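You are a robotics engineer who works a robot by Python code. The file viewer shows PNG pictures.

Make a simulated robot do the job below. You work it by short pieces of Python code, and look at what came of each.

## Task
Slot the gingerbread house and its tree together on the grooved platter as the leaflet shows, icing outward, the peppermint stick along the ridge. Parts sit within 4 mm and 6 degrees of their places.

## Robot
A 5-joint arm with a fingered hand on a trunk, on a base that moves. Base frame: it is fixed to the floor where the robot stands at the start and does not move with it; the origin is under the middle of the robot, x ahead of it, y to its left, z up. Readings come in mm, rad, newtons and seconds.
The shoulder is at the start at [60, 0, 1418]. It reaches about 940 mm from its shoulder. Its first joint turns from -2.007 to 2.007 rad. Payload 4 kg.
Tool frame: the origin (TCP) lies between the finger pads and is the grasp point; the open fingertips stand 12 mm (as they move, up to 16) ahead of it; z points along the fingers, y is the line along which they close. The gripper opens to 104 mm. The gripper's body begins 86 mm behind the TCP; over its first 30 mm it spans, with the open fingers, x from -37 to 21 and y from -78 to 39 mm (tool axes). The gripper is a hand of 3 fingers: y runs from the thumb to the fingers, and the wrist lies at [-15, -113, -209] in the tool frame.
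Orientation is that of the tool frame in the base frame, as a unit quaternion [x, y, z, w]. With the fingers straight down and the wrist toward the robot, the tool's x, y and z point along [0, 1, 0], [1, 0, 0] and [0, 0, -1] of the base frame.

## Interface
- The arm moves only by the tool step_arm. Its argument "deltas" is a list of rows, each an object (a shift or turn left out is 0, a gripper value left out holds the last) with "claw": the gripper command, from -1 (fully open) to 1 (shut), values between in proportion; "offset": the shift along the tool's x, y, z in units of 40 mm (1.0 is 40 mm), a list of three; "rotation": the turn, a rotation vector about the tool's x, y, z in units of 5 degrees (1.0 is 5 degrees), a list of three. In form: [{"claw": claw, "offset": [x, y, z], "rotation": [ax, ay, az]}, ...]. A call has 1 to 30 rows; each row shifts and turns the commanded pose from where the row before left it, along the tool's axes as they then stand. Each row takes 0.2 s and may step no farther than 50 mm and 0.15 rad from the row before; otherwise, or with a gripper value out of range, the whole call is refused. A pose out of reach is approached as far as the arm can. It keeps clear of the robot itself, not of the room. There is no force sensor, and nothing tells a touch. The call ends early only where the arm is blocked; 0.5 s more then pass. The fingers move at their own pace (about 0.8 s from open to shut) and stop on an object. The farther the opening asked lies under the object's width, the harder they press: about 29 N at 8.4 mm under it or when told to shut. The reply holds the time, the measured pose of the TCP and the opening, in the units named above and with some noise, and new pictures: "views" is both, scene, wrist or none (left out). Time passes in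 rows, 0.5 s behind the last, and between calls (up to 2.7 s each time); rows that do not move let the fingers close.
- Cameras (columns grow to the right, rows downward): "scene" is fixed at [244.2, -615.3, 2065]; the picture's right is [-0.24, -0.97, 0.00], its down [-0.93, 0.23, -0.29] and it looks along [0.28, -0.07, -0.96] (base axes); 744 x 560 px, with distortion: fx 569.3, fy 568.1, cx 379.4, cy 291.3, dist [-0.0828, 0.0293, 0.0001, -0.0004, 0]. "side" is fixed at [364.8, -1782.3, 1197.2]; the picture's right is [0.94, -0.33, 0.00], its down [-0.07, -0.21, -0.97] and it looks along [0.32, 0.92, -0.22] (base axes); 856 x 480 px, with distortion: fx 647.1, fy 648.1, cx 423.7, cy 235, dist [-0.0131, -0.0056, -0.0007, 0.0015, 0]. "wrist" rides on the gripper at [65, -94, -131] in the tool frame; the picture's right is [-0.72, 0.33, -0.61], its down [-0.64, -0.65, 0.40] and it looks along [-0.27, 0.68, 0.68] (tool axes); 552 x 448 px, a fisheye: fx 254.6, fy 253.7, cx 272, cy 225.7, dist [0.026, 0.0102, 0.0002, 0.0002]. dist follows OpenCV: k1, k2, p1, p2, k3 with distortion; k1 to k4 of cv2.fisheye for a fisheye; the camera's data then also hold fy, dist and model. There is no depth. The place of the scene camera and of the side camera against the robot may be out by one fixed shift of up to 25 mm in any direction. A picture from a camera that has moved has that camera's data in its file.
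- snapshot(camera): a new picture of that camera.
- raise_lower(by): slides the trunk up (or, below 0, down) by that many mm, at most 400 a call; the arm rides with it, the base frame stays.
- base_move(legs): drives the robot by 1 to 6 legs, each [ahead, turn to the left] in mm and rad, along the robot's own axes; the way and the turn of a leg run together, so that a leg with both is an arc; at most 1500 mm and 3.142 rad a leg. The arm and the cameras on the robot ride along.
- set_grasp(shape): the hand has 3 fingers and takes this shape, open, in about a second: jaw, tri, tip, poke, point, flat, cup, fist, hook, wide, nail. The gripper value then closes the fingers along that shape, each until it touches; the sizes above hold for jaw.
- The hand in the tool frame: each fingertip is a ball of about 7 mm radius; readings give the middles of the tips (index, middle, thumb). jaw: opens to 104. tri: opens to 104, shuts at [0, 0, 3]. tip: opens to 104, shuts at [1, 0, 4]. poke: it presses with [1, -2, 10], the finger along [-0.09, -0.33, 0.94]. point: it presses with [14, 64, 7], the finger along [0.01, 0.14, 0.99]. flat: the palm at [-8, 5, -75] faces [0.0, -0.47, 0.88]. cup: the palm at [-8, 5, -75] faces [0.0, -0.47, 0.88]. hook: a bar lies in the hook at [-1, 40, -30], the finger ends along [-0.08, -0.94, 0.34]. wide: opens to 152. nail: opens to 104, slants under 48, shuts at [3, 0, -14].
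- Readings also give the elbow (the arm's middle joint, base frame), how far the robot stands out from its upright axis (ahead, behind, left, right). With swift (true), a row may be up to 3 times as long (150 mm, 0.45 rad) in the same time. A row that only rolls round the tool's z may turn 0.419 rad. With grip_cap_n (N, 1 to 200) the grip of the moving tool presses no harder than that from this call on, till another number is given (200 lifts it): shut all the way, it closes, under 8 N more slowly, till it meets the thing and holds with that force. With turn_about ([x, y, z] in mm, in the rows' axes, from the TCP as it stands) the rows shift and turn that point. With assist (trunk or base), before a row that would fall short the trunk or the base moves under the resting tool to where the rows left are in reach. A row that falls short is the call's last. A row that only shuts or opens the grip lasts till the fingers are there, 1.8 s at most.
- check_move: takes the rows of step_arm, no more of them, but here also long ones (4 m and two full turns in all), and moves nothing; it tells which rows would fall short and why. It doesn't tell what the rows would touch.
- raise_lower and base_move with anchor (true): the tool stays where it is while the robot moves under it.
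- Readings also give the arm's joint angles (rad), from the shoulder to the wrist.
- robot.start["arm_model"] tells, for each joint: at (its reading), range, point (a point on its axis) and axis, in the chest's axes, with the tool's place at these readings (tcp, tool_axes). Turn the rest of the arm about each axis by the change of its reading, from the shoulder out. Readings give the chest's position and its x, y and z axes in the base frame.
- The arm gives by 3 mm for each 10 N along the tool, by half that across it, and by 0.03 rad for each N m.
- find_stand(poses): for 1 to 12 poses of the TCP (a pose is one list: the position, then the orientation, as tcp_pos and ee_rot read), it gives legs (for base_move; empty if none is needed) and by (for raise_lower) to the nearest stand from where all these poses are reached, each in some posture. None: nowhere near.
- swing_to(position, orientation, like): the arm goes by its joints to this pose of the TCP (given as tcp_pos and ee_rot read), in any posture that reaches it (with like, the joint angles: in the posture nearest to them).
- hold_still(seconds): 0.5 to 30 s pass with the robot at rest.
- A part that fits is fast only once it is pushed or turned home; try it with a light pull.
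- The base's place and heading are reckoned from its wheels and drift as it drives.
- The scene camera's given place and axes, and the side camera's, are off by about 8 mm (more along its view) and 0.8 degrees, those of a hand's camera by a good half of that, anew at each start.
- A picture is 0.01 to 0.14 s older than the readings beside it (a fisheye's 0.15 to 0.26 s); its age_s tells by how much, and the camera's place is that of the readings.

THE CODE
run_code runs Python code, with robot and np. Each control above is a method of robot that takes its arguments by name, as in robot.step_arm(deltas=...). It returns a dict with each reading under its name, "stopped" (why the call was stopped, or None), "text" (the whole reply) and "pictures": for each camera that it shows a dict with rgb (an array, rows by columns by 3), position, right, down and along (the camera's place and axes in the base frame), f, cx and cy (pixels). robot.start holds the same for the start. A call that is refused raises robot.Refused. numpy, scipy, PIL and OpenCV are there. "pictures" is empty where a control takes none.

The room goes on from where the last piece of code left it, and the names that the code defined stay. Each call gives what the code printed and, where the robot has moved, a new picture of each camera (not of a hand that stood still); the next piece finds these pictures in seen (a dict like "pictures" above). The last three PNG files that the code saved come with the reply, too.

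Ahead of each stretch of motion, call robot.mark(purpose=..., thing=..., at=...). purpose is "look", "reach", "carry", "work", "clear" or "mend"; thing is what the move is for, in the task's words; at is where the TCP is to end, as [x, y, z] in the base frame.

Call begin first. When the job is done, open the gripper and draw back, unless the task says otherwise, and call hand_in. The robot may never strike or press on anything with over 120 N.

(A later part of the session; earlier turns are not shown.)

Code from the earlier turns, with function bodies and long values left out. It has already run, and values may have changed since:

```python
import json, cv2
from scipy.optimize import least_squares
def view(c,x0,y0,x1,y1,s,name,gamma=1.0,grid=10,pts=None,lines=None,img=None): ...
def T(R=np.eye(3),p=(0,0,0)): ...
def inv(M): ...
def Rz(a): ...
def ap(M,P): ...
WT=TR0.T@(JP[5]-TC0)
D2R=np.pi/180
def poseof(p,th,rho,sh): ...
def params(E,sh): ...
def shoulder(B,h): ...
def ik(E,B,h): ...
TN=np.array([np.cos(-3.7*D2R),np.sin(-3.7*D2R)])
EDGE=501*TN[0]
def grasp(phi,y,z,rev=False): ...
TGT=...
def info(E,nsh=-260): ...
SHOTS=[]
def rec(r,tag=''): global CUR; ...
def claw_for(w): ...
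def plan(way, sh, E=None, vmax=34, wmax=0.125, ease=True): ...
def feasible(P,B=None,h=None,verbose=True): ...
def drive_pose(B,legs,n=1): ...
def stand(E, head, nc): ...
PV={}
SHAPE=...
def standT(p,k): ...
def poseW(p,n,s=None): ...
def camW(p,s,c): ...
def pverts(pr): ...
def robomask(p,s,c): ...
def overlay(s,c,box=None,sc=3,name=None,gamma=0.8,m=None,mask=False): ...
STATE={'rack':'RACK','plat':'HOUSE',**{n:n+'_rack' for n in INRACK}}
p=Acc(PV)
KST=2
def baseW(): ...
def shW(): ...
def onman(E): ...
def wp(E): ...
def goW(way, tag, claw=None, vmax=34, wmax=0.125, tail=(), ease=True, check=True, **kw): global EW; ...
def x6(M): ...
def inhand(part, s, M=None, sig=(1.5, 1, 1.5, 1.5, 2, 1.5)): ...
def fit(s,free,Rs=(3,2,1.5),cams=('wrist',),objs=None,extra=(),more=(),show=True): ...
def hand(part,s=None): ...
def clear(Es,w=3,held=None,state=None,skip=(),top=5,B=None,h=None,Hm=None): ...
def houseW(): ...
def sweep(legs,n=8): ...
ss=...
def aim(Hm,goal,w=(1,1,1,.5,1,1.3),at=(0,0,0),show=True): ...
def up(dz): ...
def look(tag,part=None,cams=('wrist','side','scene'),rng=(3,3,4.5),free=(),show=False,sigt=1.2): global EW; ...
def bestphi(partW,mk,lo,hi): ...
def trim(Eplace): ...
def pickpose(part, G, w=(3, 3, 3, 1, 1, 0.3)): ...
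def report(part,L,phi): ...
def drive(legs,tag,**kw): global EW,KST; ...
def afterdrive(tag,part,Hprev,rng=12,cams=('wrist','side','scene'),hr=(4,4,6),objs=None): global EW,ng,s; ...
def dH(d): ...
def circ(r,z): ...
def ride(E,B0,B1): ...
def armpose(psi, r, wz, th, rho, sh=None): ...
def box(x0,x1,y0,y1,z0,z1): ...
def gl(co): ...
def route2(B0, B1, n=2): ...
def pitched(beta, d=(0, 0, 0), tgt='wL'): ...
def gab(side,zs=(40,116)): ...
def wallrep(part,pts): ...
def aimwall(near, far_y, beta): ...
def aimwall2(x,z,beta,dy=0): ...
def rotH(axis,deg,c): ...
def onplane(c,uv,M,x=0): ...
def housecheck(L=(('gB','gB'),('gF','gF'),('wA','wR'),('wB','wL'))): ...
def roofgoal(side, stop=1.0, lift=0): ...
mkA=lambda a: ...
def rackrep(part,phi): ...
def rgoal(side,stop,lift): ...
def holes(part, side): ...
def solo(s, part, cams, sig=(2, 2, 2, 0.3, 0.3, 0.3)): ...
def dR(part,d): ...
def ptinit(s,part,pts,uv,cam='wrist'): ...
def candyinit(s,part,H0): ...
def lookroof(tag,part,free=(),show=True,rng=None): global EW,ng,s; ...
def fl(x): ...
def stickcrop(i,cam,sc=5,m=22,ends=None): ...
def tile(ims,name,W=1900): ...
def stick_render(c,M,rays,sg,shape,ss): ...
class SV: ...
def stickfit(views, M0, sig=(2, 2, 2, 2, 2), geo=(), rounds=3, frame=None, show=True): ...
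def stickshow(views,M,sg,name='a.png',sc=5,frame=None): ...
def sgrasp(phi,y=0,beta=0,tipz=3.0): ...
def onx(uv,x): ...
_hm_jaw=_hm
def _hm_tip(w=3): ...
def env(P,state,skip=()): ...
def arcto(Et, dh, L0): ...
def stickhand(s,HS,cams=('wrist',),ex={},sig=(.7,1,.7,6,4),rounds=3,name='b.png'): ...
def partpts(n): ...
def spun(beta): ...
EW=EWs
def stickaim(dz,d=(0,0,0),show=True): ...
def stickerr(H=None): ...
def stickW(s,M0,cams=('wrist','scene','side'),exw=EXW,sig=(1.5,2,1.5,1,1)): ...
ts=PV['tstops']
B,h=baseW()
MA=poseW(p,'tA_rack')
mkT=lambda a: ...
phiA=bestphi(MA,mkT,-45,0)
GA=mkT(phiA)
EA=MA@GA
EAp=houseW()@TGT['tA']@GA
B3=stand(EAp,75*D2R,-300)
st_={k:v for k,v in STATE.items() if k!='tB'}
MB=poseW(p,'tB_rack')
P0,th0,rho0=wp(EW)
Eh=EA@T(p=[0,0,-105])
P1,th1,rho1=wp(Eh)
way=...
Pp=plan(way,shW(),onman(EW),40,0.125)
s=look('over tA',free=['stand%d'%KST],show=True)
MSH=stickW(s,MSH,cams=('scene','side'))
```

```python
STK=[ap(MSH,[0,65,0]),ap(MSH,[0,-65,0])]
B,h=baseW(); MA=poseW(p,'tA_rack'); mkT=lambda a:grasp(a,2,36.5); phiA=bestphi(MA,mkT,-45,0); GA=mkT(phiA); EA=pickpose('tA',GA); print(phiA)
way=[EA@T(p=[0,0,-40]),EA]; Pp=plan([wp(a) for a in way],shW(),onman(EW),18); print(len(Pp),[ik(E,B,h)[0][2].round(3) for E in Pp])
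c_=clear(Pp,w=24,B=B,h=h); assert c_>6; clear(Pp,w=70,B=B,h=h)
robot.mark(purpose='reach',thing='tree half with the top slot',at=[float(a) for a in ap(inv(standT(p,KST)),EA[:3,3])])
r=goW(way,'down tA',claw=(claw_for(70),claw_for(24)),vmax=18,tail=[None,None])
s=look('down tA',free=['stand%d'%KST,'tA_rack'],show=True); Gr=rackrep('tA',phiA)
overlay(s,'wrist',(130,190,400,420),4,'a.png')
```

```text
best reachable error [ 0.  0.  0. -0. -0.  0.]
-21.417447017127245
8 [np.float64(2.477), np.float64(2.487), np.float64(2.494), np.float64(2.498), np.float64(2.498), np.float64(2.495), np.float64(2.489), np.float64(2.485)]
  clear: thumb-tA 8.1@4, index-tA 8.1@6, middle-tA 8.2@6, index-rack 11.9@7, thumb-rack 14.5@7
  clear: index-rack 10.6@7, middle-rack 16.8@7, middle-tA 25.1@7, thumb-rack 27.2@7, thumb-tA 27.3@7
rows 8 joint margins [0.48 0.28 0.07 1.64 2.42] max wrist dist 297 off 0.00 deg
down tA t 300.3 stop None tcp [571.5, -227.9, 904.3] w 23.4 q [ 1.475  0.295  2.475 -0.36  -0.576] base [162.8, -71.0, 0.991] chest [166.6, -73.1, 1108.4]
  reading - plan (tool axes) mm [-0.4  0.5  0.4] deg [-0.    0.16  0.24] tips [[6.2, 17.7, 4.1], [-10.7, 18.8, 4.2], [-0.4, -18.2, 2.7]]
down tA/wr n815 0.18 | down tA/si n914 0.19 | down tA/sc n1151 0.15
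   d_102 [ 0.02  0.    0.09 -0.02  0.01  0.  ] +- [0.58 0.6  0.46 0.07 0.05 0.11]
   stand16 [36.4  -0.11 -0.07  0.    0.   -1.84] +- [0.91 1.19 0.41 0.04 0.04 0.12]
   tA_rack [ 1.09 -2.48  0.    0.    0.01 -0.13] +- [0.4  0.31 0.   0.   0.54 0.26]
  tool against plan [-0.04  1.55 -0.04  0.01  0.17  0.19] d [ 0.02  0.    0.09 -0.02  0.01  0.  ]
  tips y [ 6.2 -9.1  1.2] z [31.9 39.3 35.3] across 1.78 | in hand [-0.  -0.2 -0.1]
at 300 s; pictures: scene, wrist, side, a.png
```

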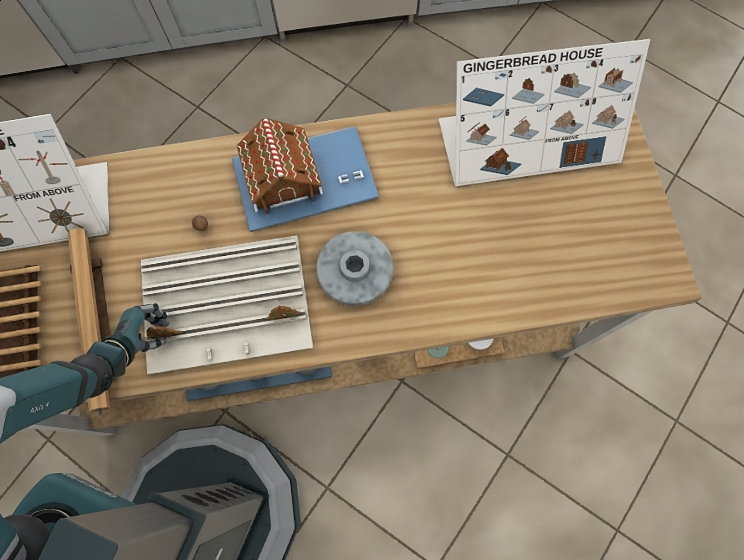

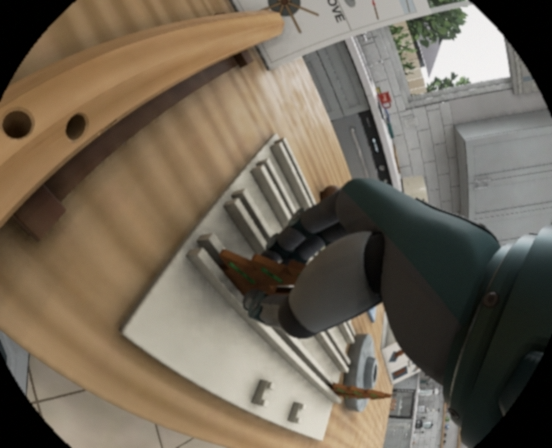

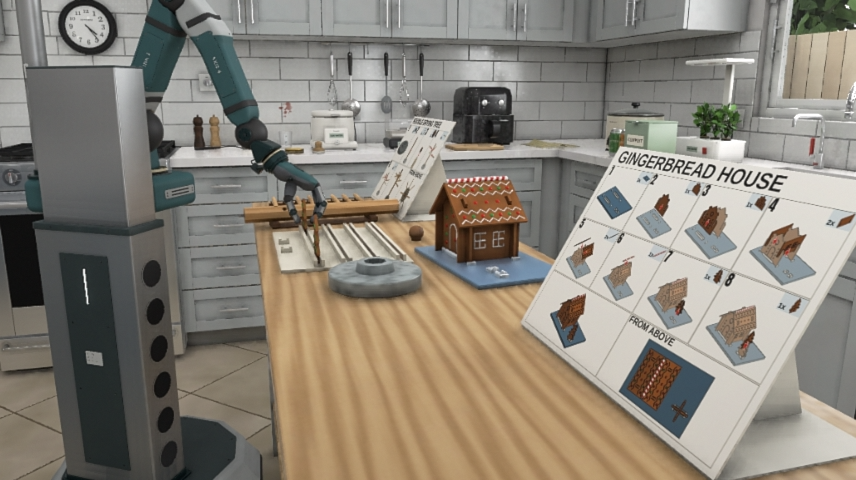

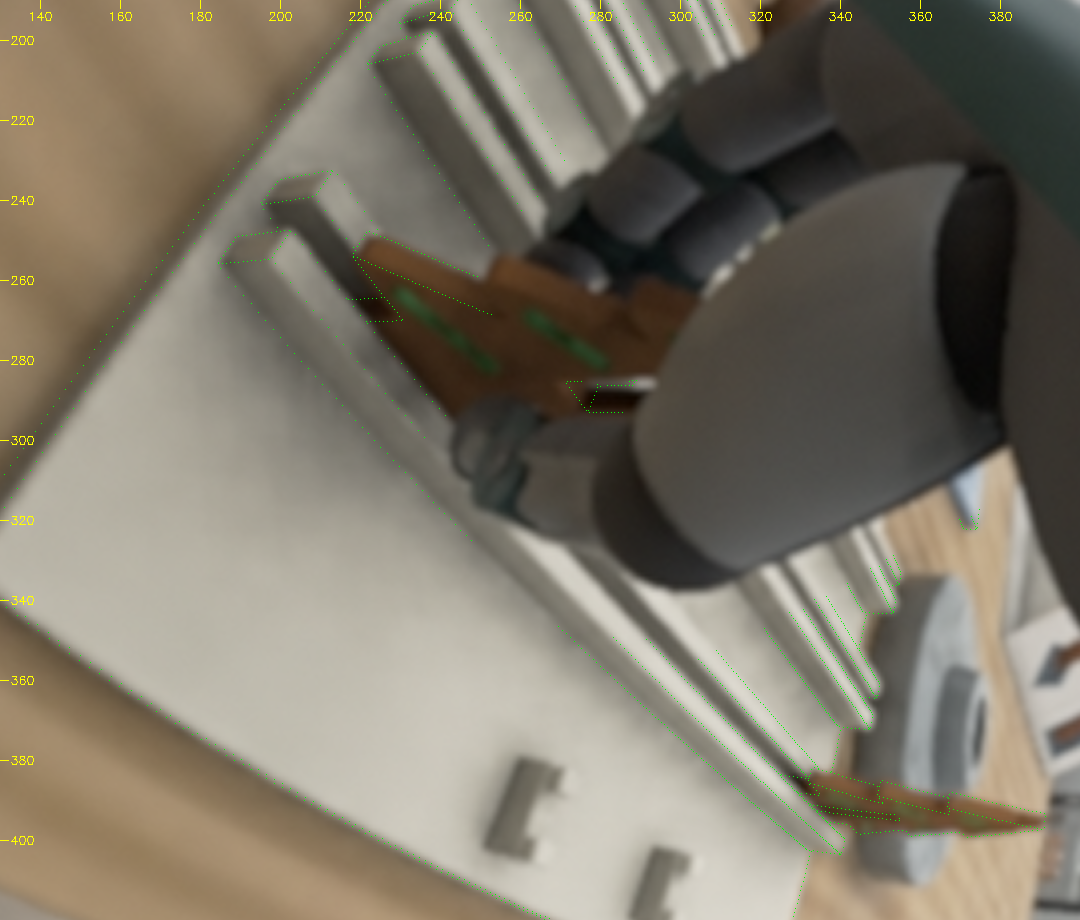

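```python
r=goW([],'grip tA',tail=[claw_for(8),1.0,None]); s=look('grip tA'); inhand('tA',s); fit(s,[STATE['tA']],cams=('wrist','side','scene')); report('tA',37,phiA); HA0=hand('tA')
GT=houseW()@TGT['tA']
robot.mark(purpose='carry',thing='tree half with the top slot',at=[float(a) for a in ap(inv(standT(p,KST)),(GT@inv(HA0))[:3,3])])
r=goW([up(28)@EW],'lift tA',vmax=12,tail=[None,None]); s=look('lift tA','tA',show=True); report('tA',37,phiA); print(x6(inv(HA0)@hand('tA')).round(2))
overlay(s,'wrist',(170,200,360,360),5,'a.png'); overlay(s,'side',(270,150,340,250),9,'b.png')
```

```text
grip tA t 302.2 stop None tcp [571.8, -227.8, 904.4] w 2.4 q [ 1.475  0.295  2.475 -0.36  -0.576] base [162.8, -71.0, 0.991] chest [166.6, -73.1, 1108.4]
  reading - plan (tool axes) mm [-0.3 -0.7  0.3] deg [-0.01 -0.01  0.05] tips [[6.7, 5.1, 3.9], [-10.5, 7.5, 2.5], [-0.1, -8.1, 1.5]]
  tool against plan [ 0.06  0.05 -0.08 -0.02  0.   -0.01] d [ 0.01 -0.23  0.17 -0.02  0.01 -0.01]
grip tA/wr n833 0.18 | grip tA/si n915 0.18 | grip tA/sc n1147 0.16
   d_103 [ 0.04 -0.14  0.16  0.01  0.    0.01] +- [0.06 0.12 0.18 0.05 0.03 0.03]
   tA_h103 [-0.21  0.38  0.03 -0.49  2.15  0.73] +- [0.54 0.62 0.57 0.7  0.68 0.68]
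  tips from end [31.1 27.3 36.4] z [31.2 38.7 35.3] across [ 6.1  8.  -7.4] | in hand [ 1.7  -0.66 -1.56]
rows 4 joint margins [0.48 0.51 0.08 1.66 2.43] max wrist dist 297 off 0.00 deg
lift tA t 303.8 stop None tcp [573.4, -228.8, 932.8] w 2.0 q [ 1.477  0.202  2.47  -0.264 -0.578] base [162.8, -71.0, 0.991] chest [166.6, -73.1, 1108.4]
  reading - plan (tool axes) mm [-1.4  0.9  0.3] deg [ 0.1  -0.12  0.04] tips [[6.7, 5.1, 3.9], [-10.5, 7.5, 2.5], [-0.1, -8.1, 1.5]]
lift tA/wr n873 0.17 | lift tA/si n937 0.18 | lift tA/sc n1147 0.15
   d_104 [ 0.2  -1.67 -0.02  0.    0.02  0.01] +- [0.08 0.11 0.23 0.05 0.04 0.04]
   tA_h104_g [-0.16  0.26  0.29  0.81 -1.42 -0.58] +- [0.2  0.29 0.5  0.34 0.42 0.55]
  tool against plan [-0.85 -0.29 -0.16  0.1  -0.07  0.03] d [ 0.2  -1.67 -0.02  0.    0.02  0.01]
  tips from end [30.7 27.5 36.1] z [31.6 38.7 35.4] across [ 5.9  7.6 -7.6] | in hand [ 2.53 -2.08 -2.12]
[-0.37 -1.18 -0.15 -1.42  0.98  0.2 ]
at 304 s; pictures: scene, wrist, side, a.png, b.png
```

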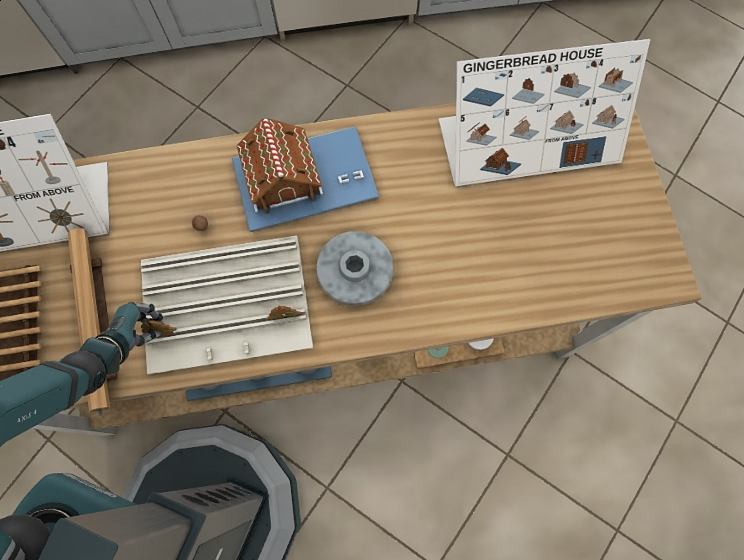

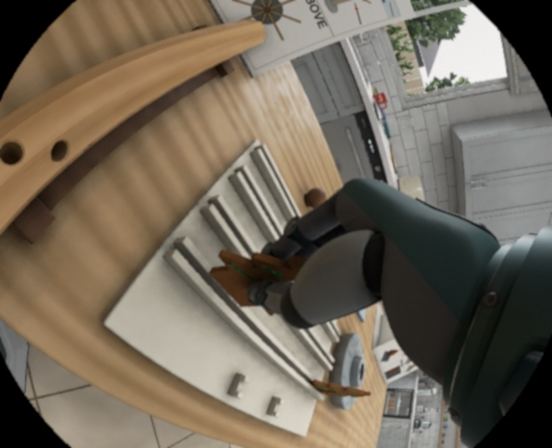

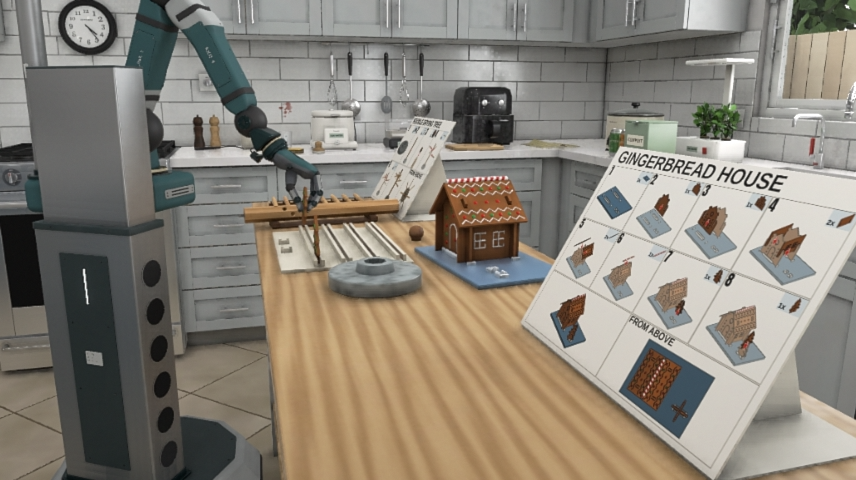

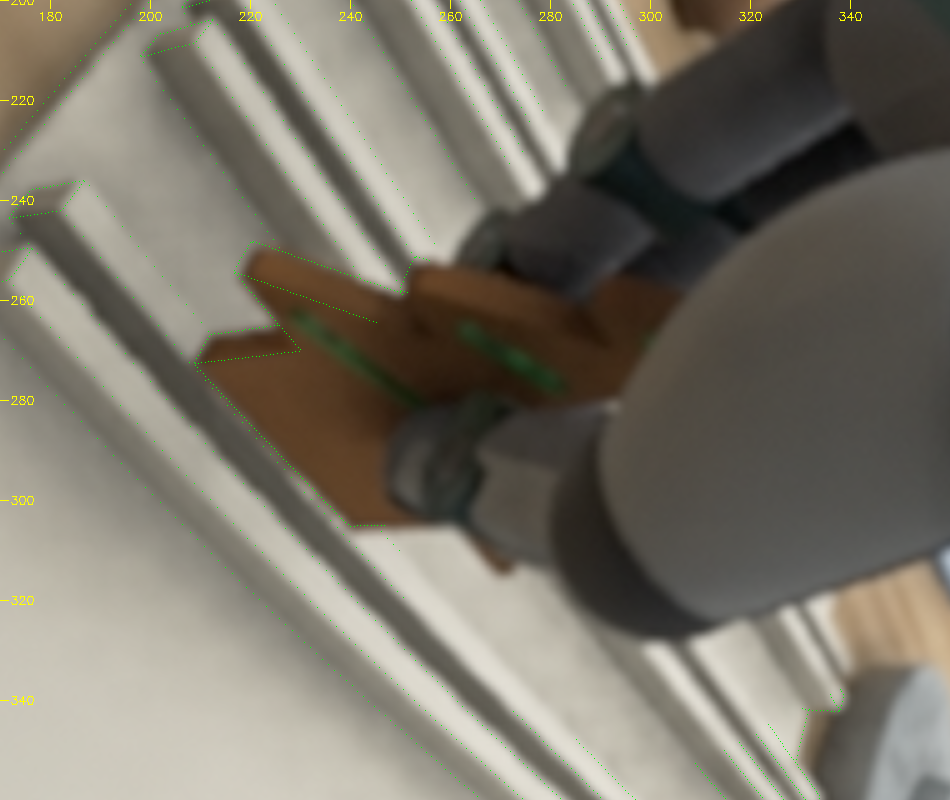

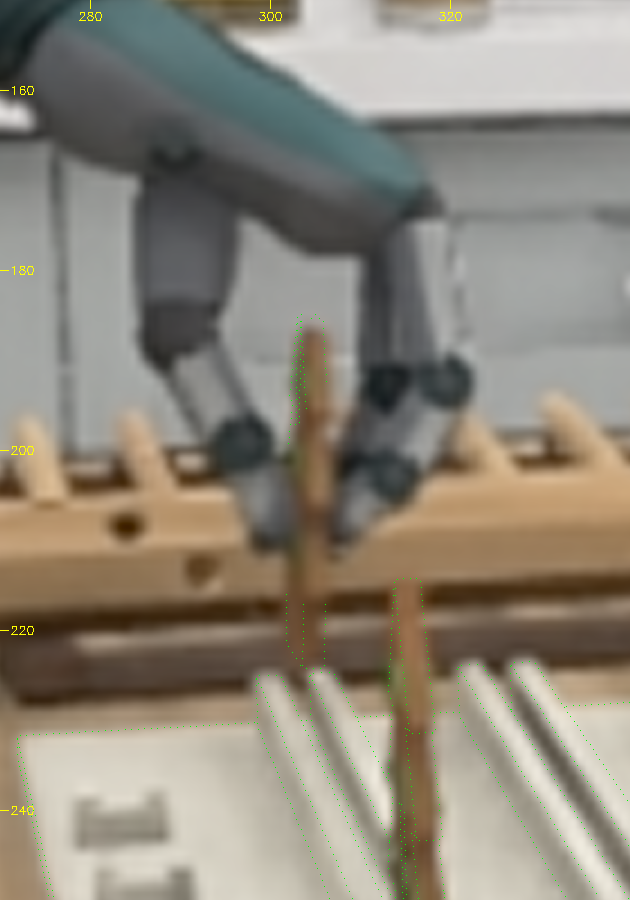

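```python
B,h=baseW(); HA=hand('tA'); Epl=GT@inv(HA); print(info(Epl,-305))
B3=stand(Epl,83*D2R,-312)
def route2b(B0,B1,L1=-55):
    f=lambda x:(lambda e:np.r_[e[:2],e[2]*1000])(drive_pose(B0,np.array([[L1,x[0]],[x[1]*100,x[2]]]))[-1]-B1)
    x=least_squares(f,[0.5,-3.5,0]).x; l=np.array([[L1,x[0]],[x[1]*100,x[2]]]); pp=drive_pose(B0,l,10)
    print('legs',np.c_[l[:,0].round(0),(l[:,1]/D2R).round(1)].tolist(),'n from %.0f to %.0f'%((pp[:,:2]@TN-EDGE).min(),(pp[:,:2]@TN-EDGE).max())); return l
lg=route2b(B,B3); print(B3,ik(Epl,B3,h))
psi_,th_,rho_,_=params(Epl,shoulder(B3,h)); q1=(B3[2]-psi_)/D2R; wz=ap(Epl,WT)[2]
Ec=armpose(B[2]/D2R-q1+4,385,wz+125,th_/D2R,rho_/D2R); print(q1,Ec[:3,3].round(0))
P0,th0,rho0=wp(EW); way=[(P0+[8,-10,55],th0,rho0),wp(Ec)]; Pp=plan(way,shW(),onman(EW),36,0.1); print(len(Pp)); clear(Pp,w=4,held='tA',B=B,h=h)
EWs=EW; EW=Ec; sw=sweep(lg,12); EW=EWs; clear(sw,w=4,held='tA'); print([E[:2,3].round(0).tolist() for E in sw[::4]])
```

```text
psi -20.1 th 136.1 roll  -28.4 reach  630 wrist z 1103 shoulder  166  -447
legs [[-55.0, 33.3], [-381.0, -5.0]] n from -312 to -295
[ 155.705 -504.791    1.449] (array([ 1.8  ,  1.026,  1.08 ,  0.268, -0.495]), np.float64(633.7730132306982), np.float64(-3.467965660517488e-05))
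103.14955756318635 [ 607. -391. 1032.]
7
  clear: tA-rack 30.5@0, tA-table 49.2@0, index-rack 56.5@0, thumb-rack 59.1@0, middle-rack 62.6@0
  clear: tA-tB 83.1@21, tA-disc 89.6@23, thumb-tB 94.9@21, tA-post 96.8@11, index-tB 105.0@21
[[619.0, -375.0], [661.0, -305.0], [688.0, -229.0], [697.0, -204.0], [688.0, -346.0], [675.0, -488.0]]
at 304 s; pictures: none, as the robot has not moved
```

```python
r=goW(way,'raise tA',vmax=36,wmax=0.1); Hp=hand('tA')
r=drive(lg,'drive tA'); s=afterdrive('stand tA','tA',Hp,rng=14)
B,h=baseW(); print(B[:2].round(1),B[2]/D2R,B[:2]@TN-EDGE,h); report('tA',37,phiA); HA=hand('tA'); print('trim',trim(GT@inv(HA))[0]); E1=aim(HA,GT,w=(1,1,1,.7,1,1))
overlay(s,'wrist',None,2,'a.png'); overlay(s,'side',(330,130,430,250),8,'b.png')
```

```text
rows 7 joint margins [0.22 0.36 0.1  1.8  2.43] max wrist dist 403 off 0.00 deg
raise tA t 305.7 stop None tcp [582.0, -376.4, 1035.1] w 1.8 q [ 1.728  0.171  2.119  0.082 -0.494] base [162.8, -71.0, 0.991] chest [166.4, -73.0, 1108.4]
  reading - plan (tool axes) mm [ 1.   0.8 -3.3] deg [-0.19  0.01 -0.02] tips [[5.5, 6.4, 3.9], [-10.5, 7.5, 2.5], [1.1, -8.0, 1.6]]
drive tA t 309.7 stop None tcp [643.3, -569.9, 1036.0] w 1.1 q [ 1.728  0.169  2.124  0.079 -0.496] base [135.9, -504.9, 1.491] chest [133.2, -504.0, 1108.7]
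relocate [ 0.71  0.   -6.    0.  ] 1744
stand tA/wr n1724 0.12
   d_105 [ 0.02 -0.01  0.09  0.1   0.14 -0.02] +- [0.58 0.6  0.46 0.07 0.05 0.11]
   stand17 [21.12 -1.38 -0.06  0.02  0.02 -2.28] +- [0.89 1.39 0.41 0.04 0.03 0.12]
stand tA/wr n1722 0.12 | stand tA/si n932 0.17 | stand tA/sc n933 0.16
   d_105 [ 0.02 -0.01  0.08  0.1   0.14 -0.02] +- [0.58 0.6  0.46 0.06 0.05 0.11]
   stand17 [21.13 -1.37 -0.06  0.01  0.02 -2.28] +- [0.89 1.39 0.41 0.04 0.03 0.12]
   tA_h105_g [ 0.39 -0.05 -0.32  1.87 -1.82  3.45] +- [0.25 0.28 0.35 0.38 0.6  0.54]
[ 154.6 -505.7] 83.16716294619626 -313.0086858762709 1108.6403367223213
  tips from end [31.7 27.5 36.6] z [32.  38.3 35. ] across [ 6.3  8.4 -7. ] | in hand [ 4.49 -3.79  1.34]
trim -78.7996779020516
  best reachable error [ 0.05  0.11 -0.   -3.57  0.77 -1.66]
at 310 s; pictures: scene, wrist, side, a.png, b.png
```

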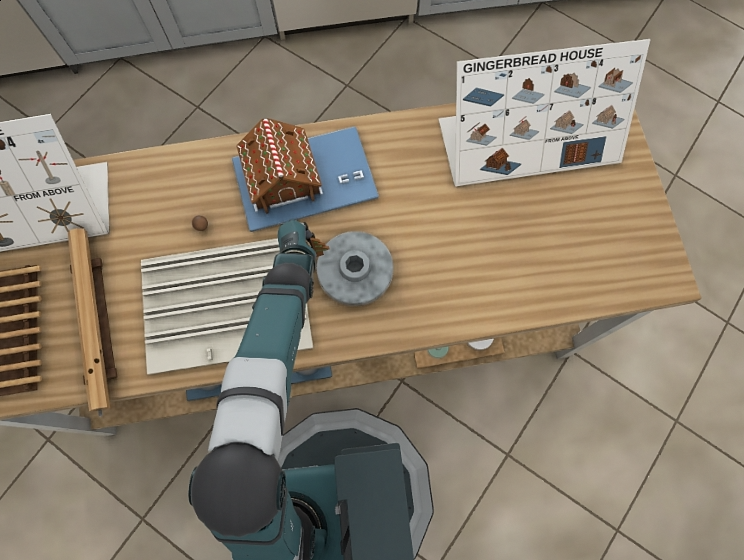

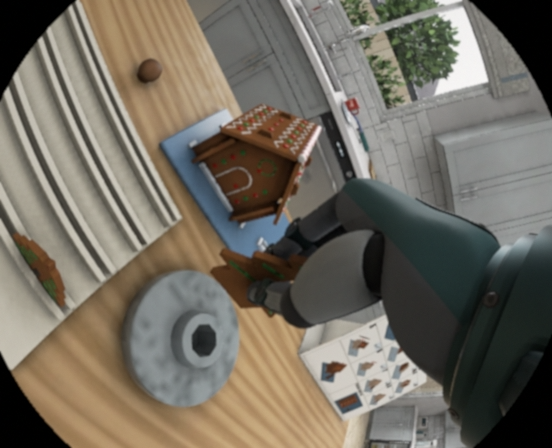

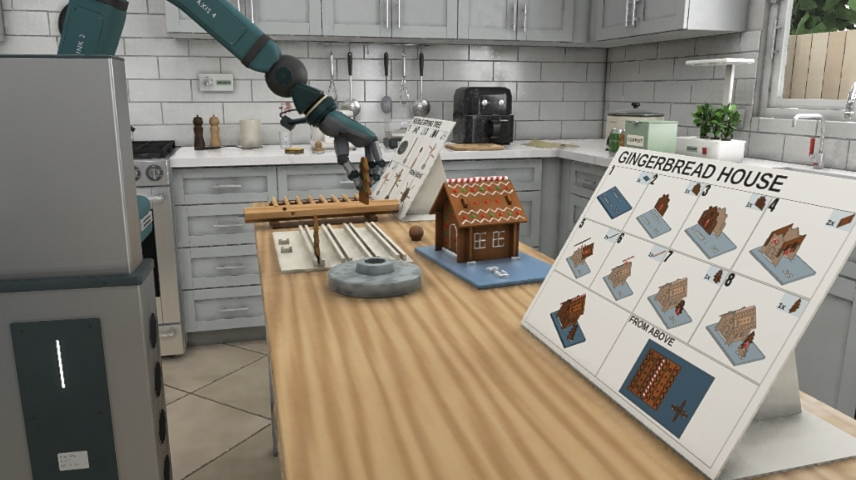

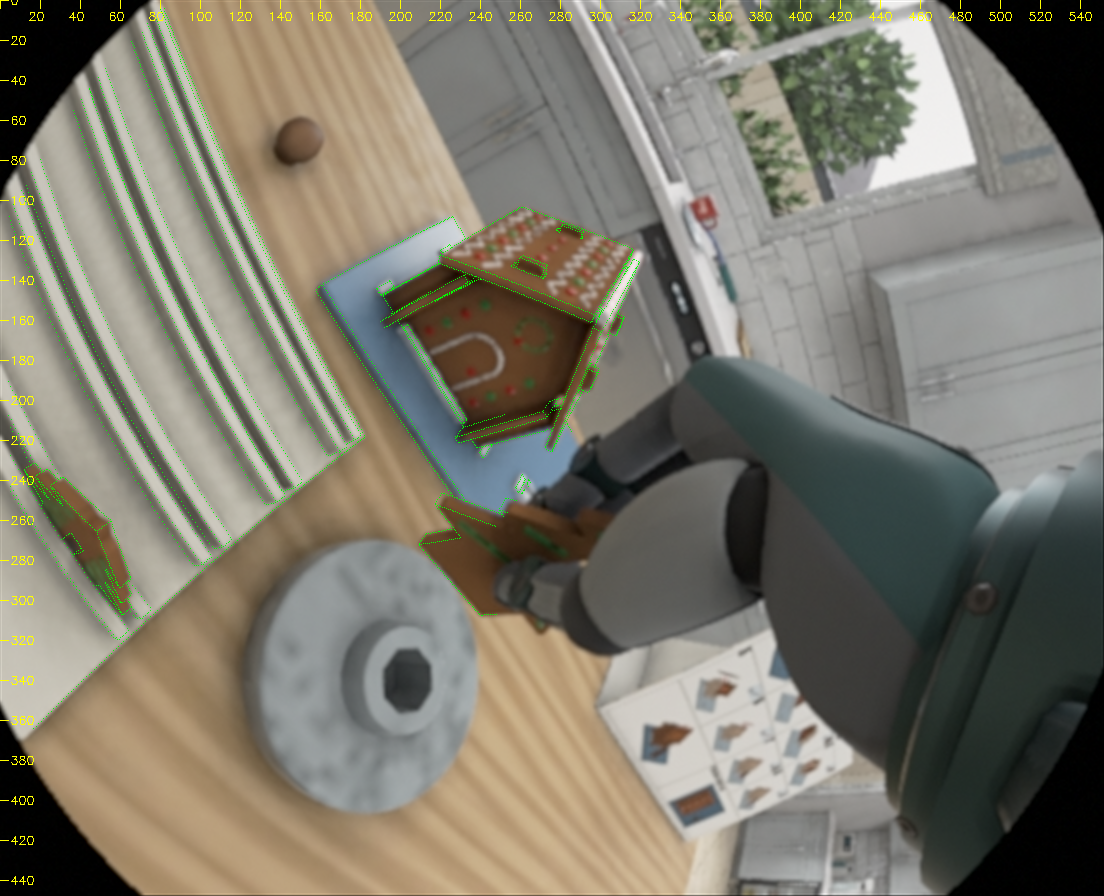

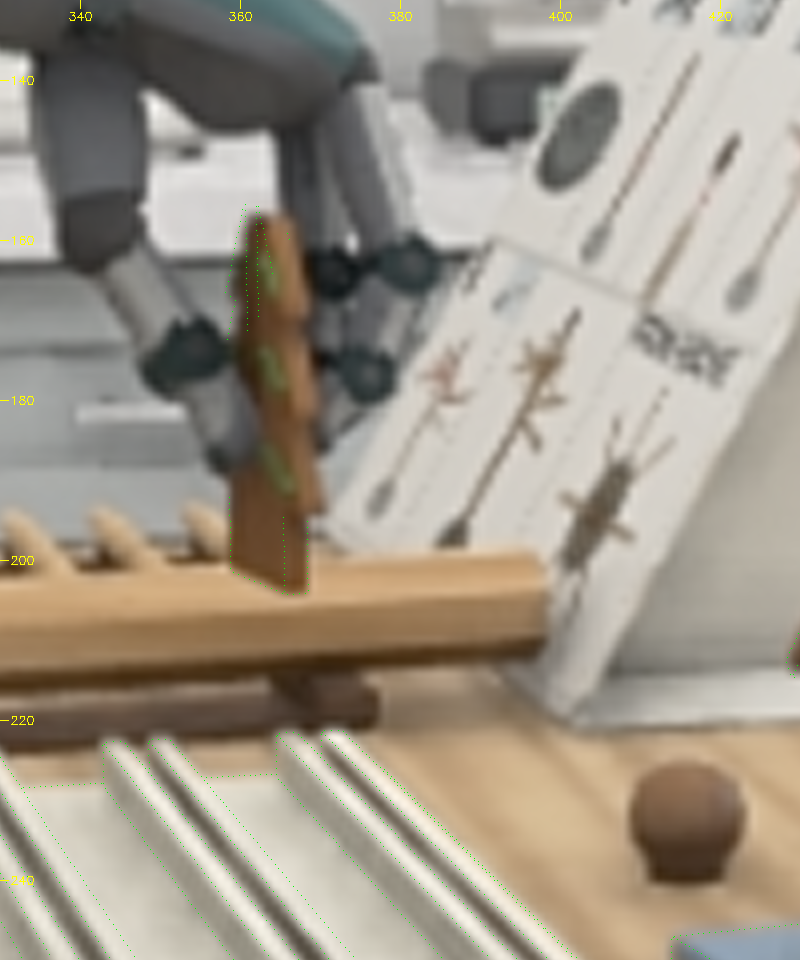

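```python
def outl(part,M):
    pr=SHAPE[part](p)[0]; V=ap(M,pverts(pr)); n=len(V)//2; return [(np.r_[V[:n],V[:1]],(0,255,0)),(np.r_[V[n:],V[n:n+1]],(0,255,255))]
def treeview(s,part,name='a.png',M=None,m=14,extra=()):
    M=poseW(p,s['state'][part],s) if M is None else M; V=ap(M,pverts(SHAPE[part](p)[0])); ims=[]
    for cam in('wrist','side','scene'):
        c=camW(p,s,cam); u=c.proj(V); x0,y0=np.floor(u.min(0)-m); x1,y1=np.ceil(u.max(0)+m); sc=min(10,620/max(x1-x0,y1-y0))
        a=view(c,x0,y0,x1,y1,sc,None,gamma=0.7); b=view(c,x0,y0,x1,y1,sc,None,gamma=0.7,lines=outl(part,M)+list(extra)); ims.append(np.concatenate([a,cv2.addWeighted(a,.45,b,.55,0)],1))
    tile(ims,name)
treeview(s,'tA')
```

```text
at 310 s; pictures: a.png
```

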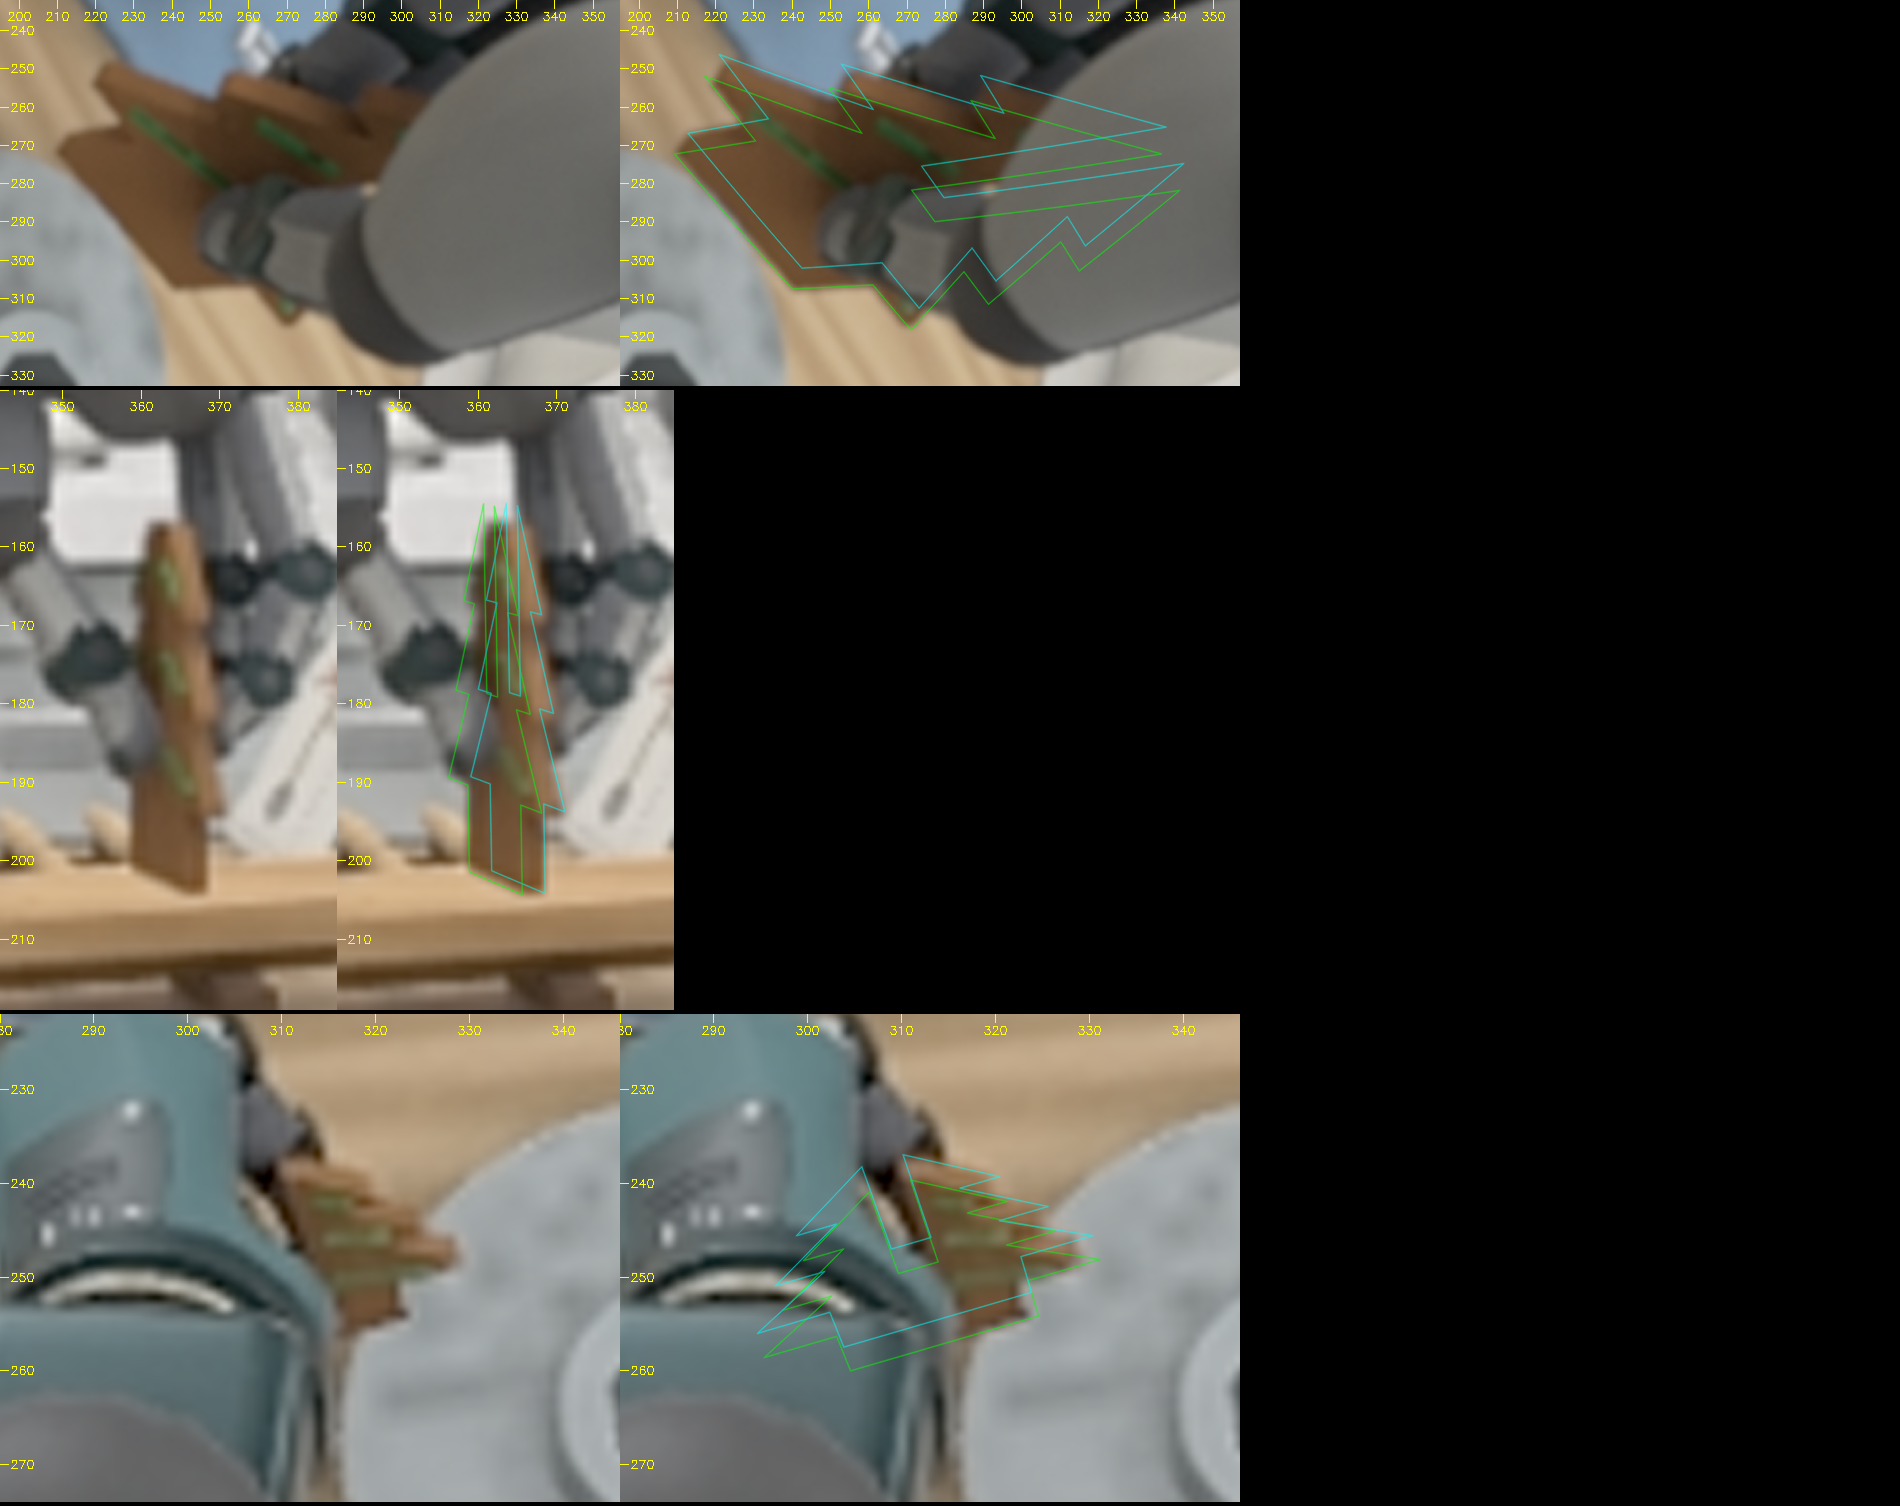

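```python
def rectv(a,cam,part,side=None,sc=5,M=None):
    c=camW(p,a,cam); M=poseW(p,a['state'][part],a) if M is None else M; o=ap(inv(M),c.pos); x=np.sign(o[0])*2.84
    ys,zs=np.meshgrid(np.arange(45,-45,-1/sc),np.arange(104,-6,-1/sc)); u=c.proj(ap(M,np.c_[np.full(ys.size,x),ys.ravel(),zs.ravel()])).reshape(*ys.shape,2).astype(np.float32)
    im=cv2.remap(c.img.astype(np.float32),u[...,0],u[...,1],cv2.INTER_CUBIC); im=np.ascontiguousarray((255*(np.clip(im,0,255)/255)**0.7).astype(np.uint8)); b=im.copy()
    V=pverts(SHAPE[part](p)[0]); V=V[:len(V)//2]; cv2.polylines(b,[np.round(np.c_[(45-V[:,1])*sc,(104-V[:,2])*sc]*16).astype(np.int32)],True,(0,255,255),1,cv2.LINE_AA,4)
    im=cv2.addWeighted(im,.5,b,.5,0); cv2.putText(im,'%s %d'%(part,a['id']),(5,20),0,0.6,(255,255,0),2); return im
for part in('tA','tB'):
    L_=[]
    for a in SHOTS:
        if 'state' not in a or a['state'].get(part)!=part+'_rack': continue
        c=camW(p,a,'wrist'); M=poseW(p,part+'_rack'); Pq=ap(M,partpts(part)); u=c.proj(Pq); ok=(u[:,0]>4)&(u[:,0]<547)&(u[:,1]>4)&(u[:,1]<443)
        if not ok.all(): continue
        vis=((robomask(p,a,'wrist')[u[:,1].astype(int),u[:,0].astype(int)]==0)).mean(); o=ap(inv(M),c.pos)-[0,0,45]; L_.append((abs(o[0])/np.linalg.norm(o)**2*vis**3*1e3,a['id'],round(vis,2),o.round(0)))
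    L_.sort(key=lambda a:-a[0]); print(part,L_[:8]); globals()['best_'+part]=[a[1] for a in L_[:8]]
tile([rectv(SHOTS[i],'wrist','tA') for i in best_tA[:4]]+[rectv(SHOTS[i],'wrist','tB') for i in best_tB[:8]],'a.png')
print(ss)
```

```text
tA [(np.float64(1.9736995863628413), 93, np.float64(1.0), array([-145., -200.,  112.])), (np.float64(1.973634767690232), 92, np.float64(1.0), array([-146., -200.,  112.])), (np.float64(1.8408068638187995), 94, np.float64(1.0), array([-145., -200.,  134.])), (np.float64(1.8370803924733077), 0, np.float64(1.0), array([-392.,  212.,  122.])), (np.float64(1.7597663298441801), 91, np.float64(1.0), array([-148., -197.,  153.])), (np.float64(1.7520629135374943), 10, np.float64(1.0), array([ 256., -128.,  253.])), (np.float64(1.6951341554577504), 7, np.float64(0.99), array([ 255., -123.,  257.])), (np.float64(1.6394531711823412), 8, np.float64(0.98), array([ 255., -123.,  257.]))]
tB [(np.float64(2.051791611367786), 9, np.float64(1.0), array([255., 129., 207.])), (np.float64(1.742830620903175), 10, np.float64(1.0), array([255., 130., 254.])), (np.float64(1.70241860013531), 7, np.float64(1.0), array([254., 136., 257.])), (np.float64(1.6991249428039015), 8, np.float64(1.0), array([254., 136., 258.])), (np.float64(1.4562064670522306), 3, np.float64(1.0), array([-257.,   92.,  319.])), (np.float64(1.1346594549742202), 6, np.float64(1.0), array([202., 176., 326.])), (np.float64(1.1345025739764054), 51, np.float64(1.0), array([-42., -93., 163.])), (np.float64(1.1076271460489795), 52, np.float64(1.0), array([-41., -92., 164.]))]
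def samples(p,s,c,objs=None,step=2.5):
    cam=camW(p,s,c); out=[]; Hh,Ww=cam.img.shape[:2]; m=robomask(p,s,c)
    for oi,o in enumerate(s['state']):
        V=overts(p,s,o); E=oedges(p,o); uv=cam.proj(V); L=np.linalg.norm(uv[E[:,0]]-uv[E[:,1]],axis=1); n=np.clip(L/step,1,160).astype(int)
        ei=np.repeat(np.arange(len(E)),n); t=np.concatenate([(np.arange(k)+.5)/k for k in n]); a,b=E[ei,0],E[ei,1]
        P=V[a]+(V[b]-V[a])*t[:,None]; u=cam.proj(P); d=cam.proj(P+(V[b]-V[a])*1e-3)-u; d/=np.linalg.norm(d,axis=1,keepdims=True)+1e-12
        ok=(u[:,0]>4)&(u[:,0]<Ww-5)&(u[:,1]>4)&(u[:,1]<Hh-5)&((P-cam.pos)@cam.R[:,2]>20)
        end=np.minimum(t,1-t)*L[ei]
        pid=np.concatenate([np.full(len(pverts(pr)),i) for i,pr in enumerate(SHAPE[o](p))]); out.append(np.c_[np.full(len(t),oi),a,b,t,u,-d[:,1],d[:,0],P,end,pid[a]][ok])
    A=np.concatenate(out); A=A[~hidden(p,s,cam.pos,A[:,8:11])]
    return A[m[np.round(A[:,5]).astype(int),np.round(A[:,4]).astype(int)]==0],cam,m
at 310 s; pictures: a.png
```

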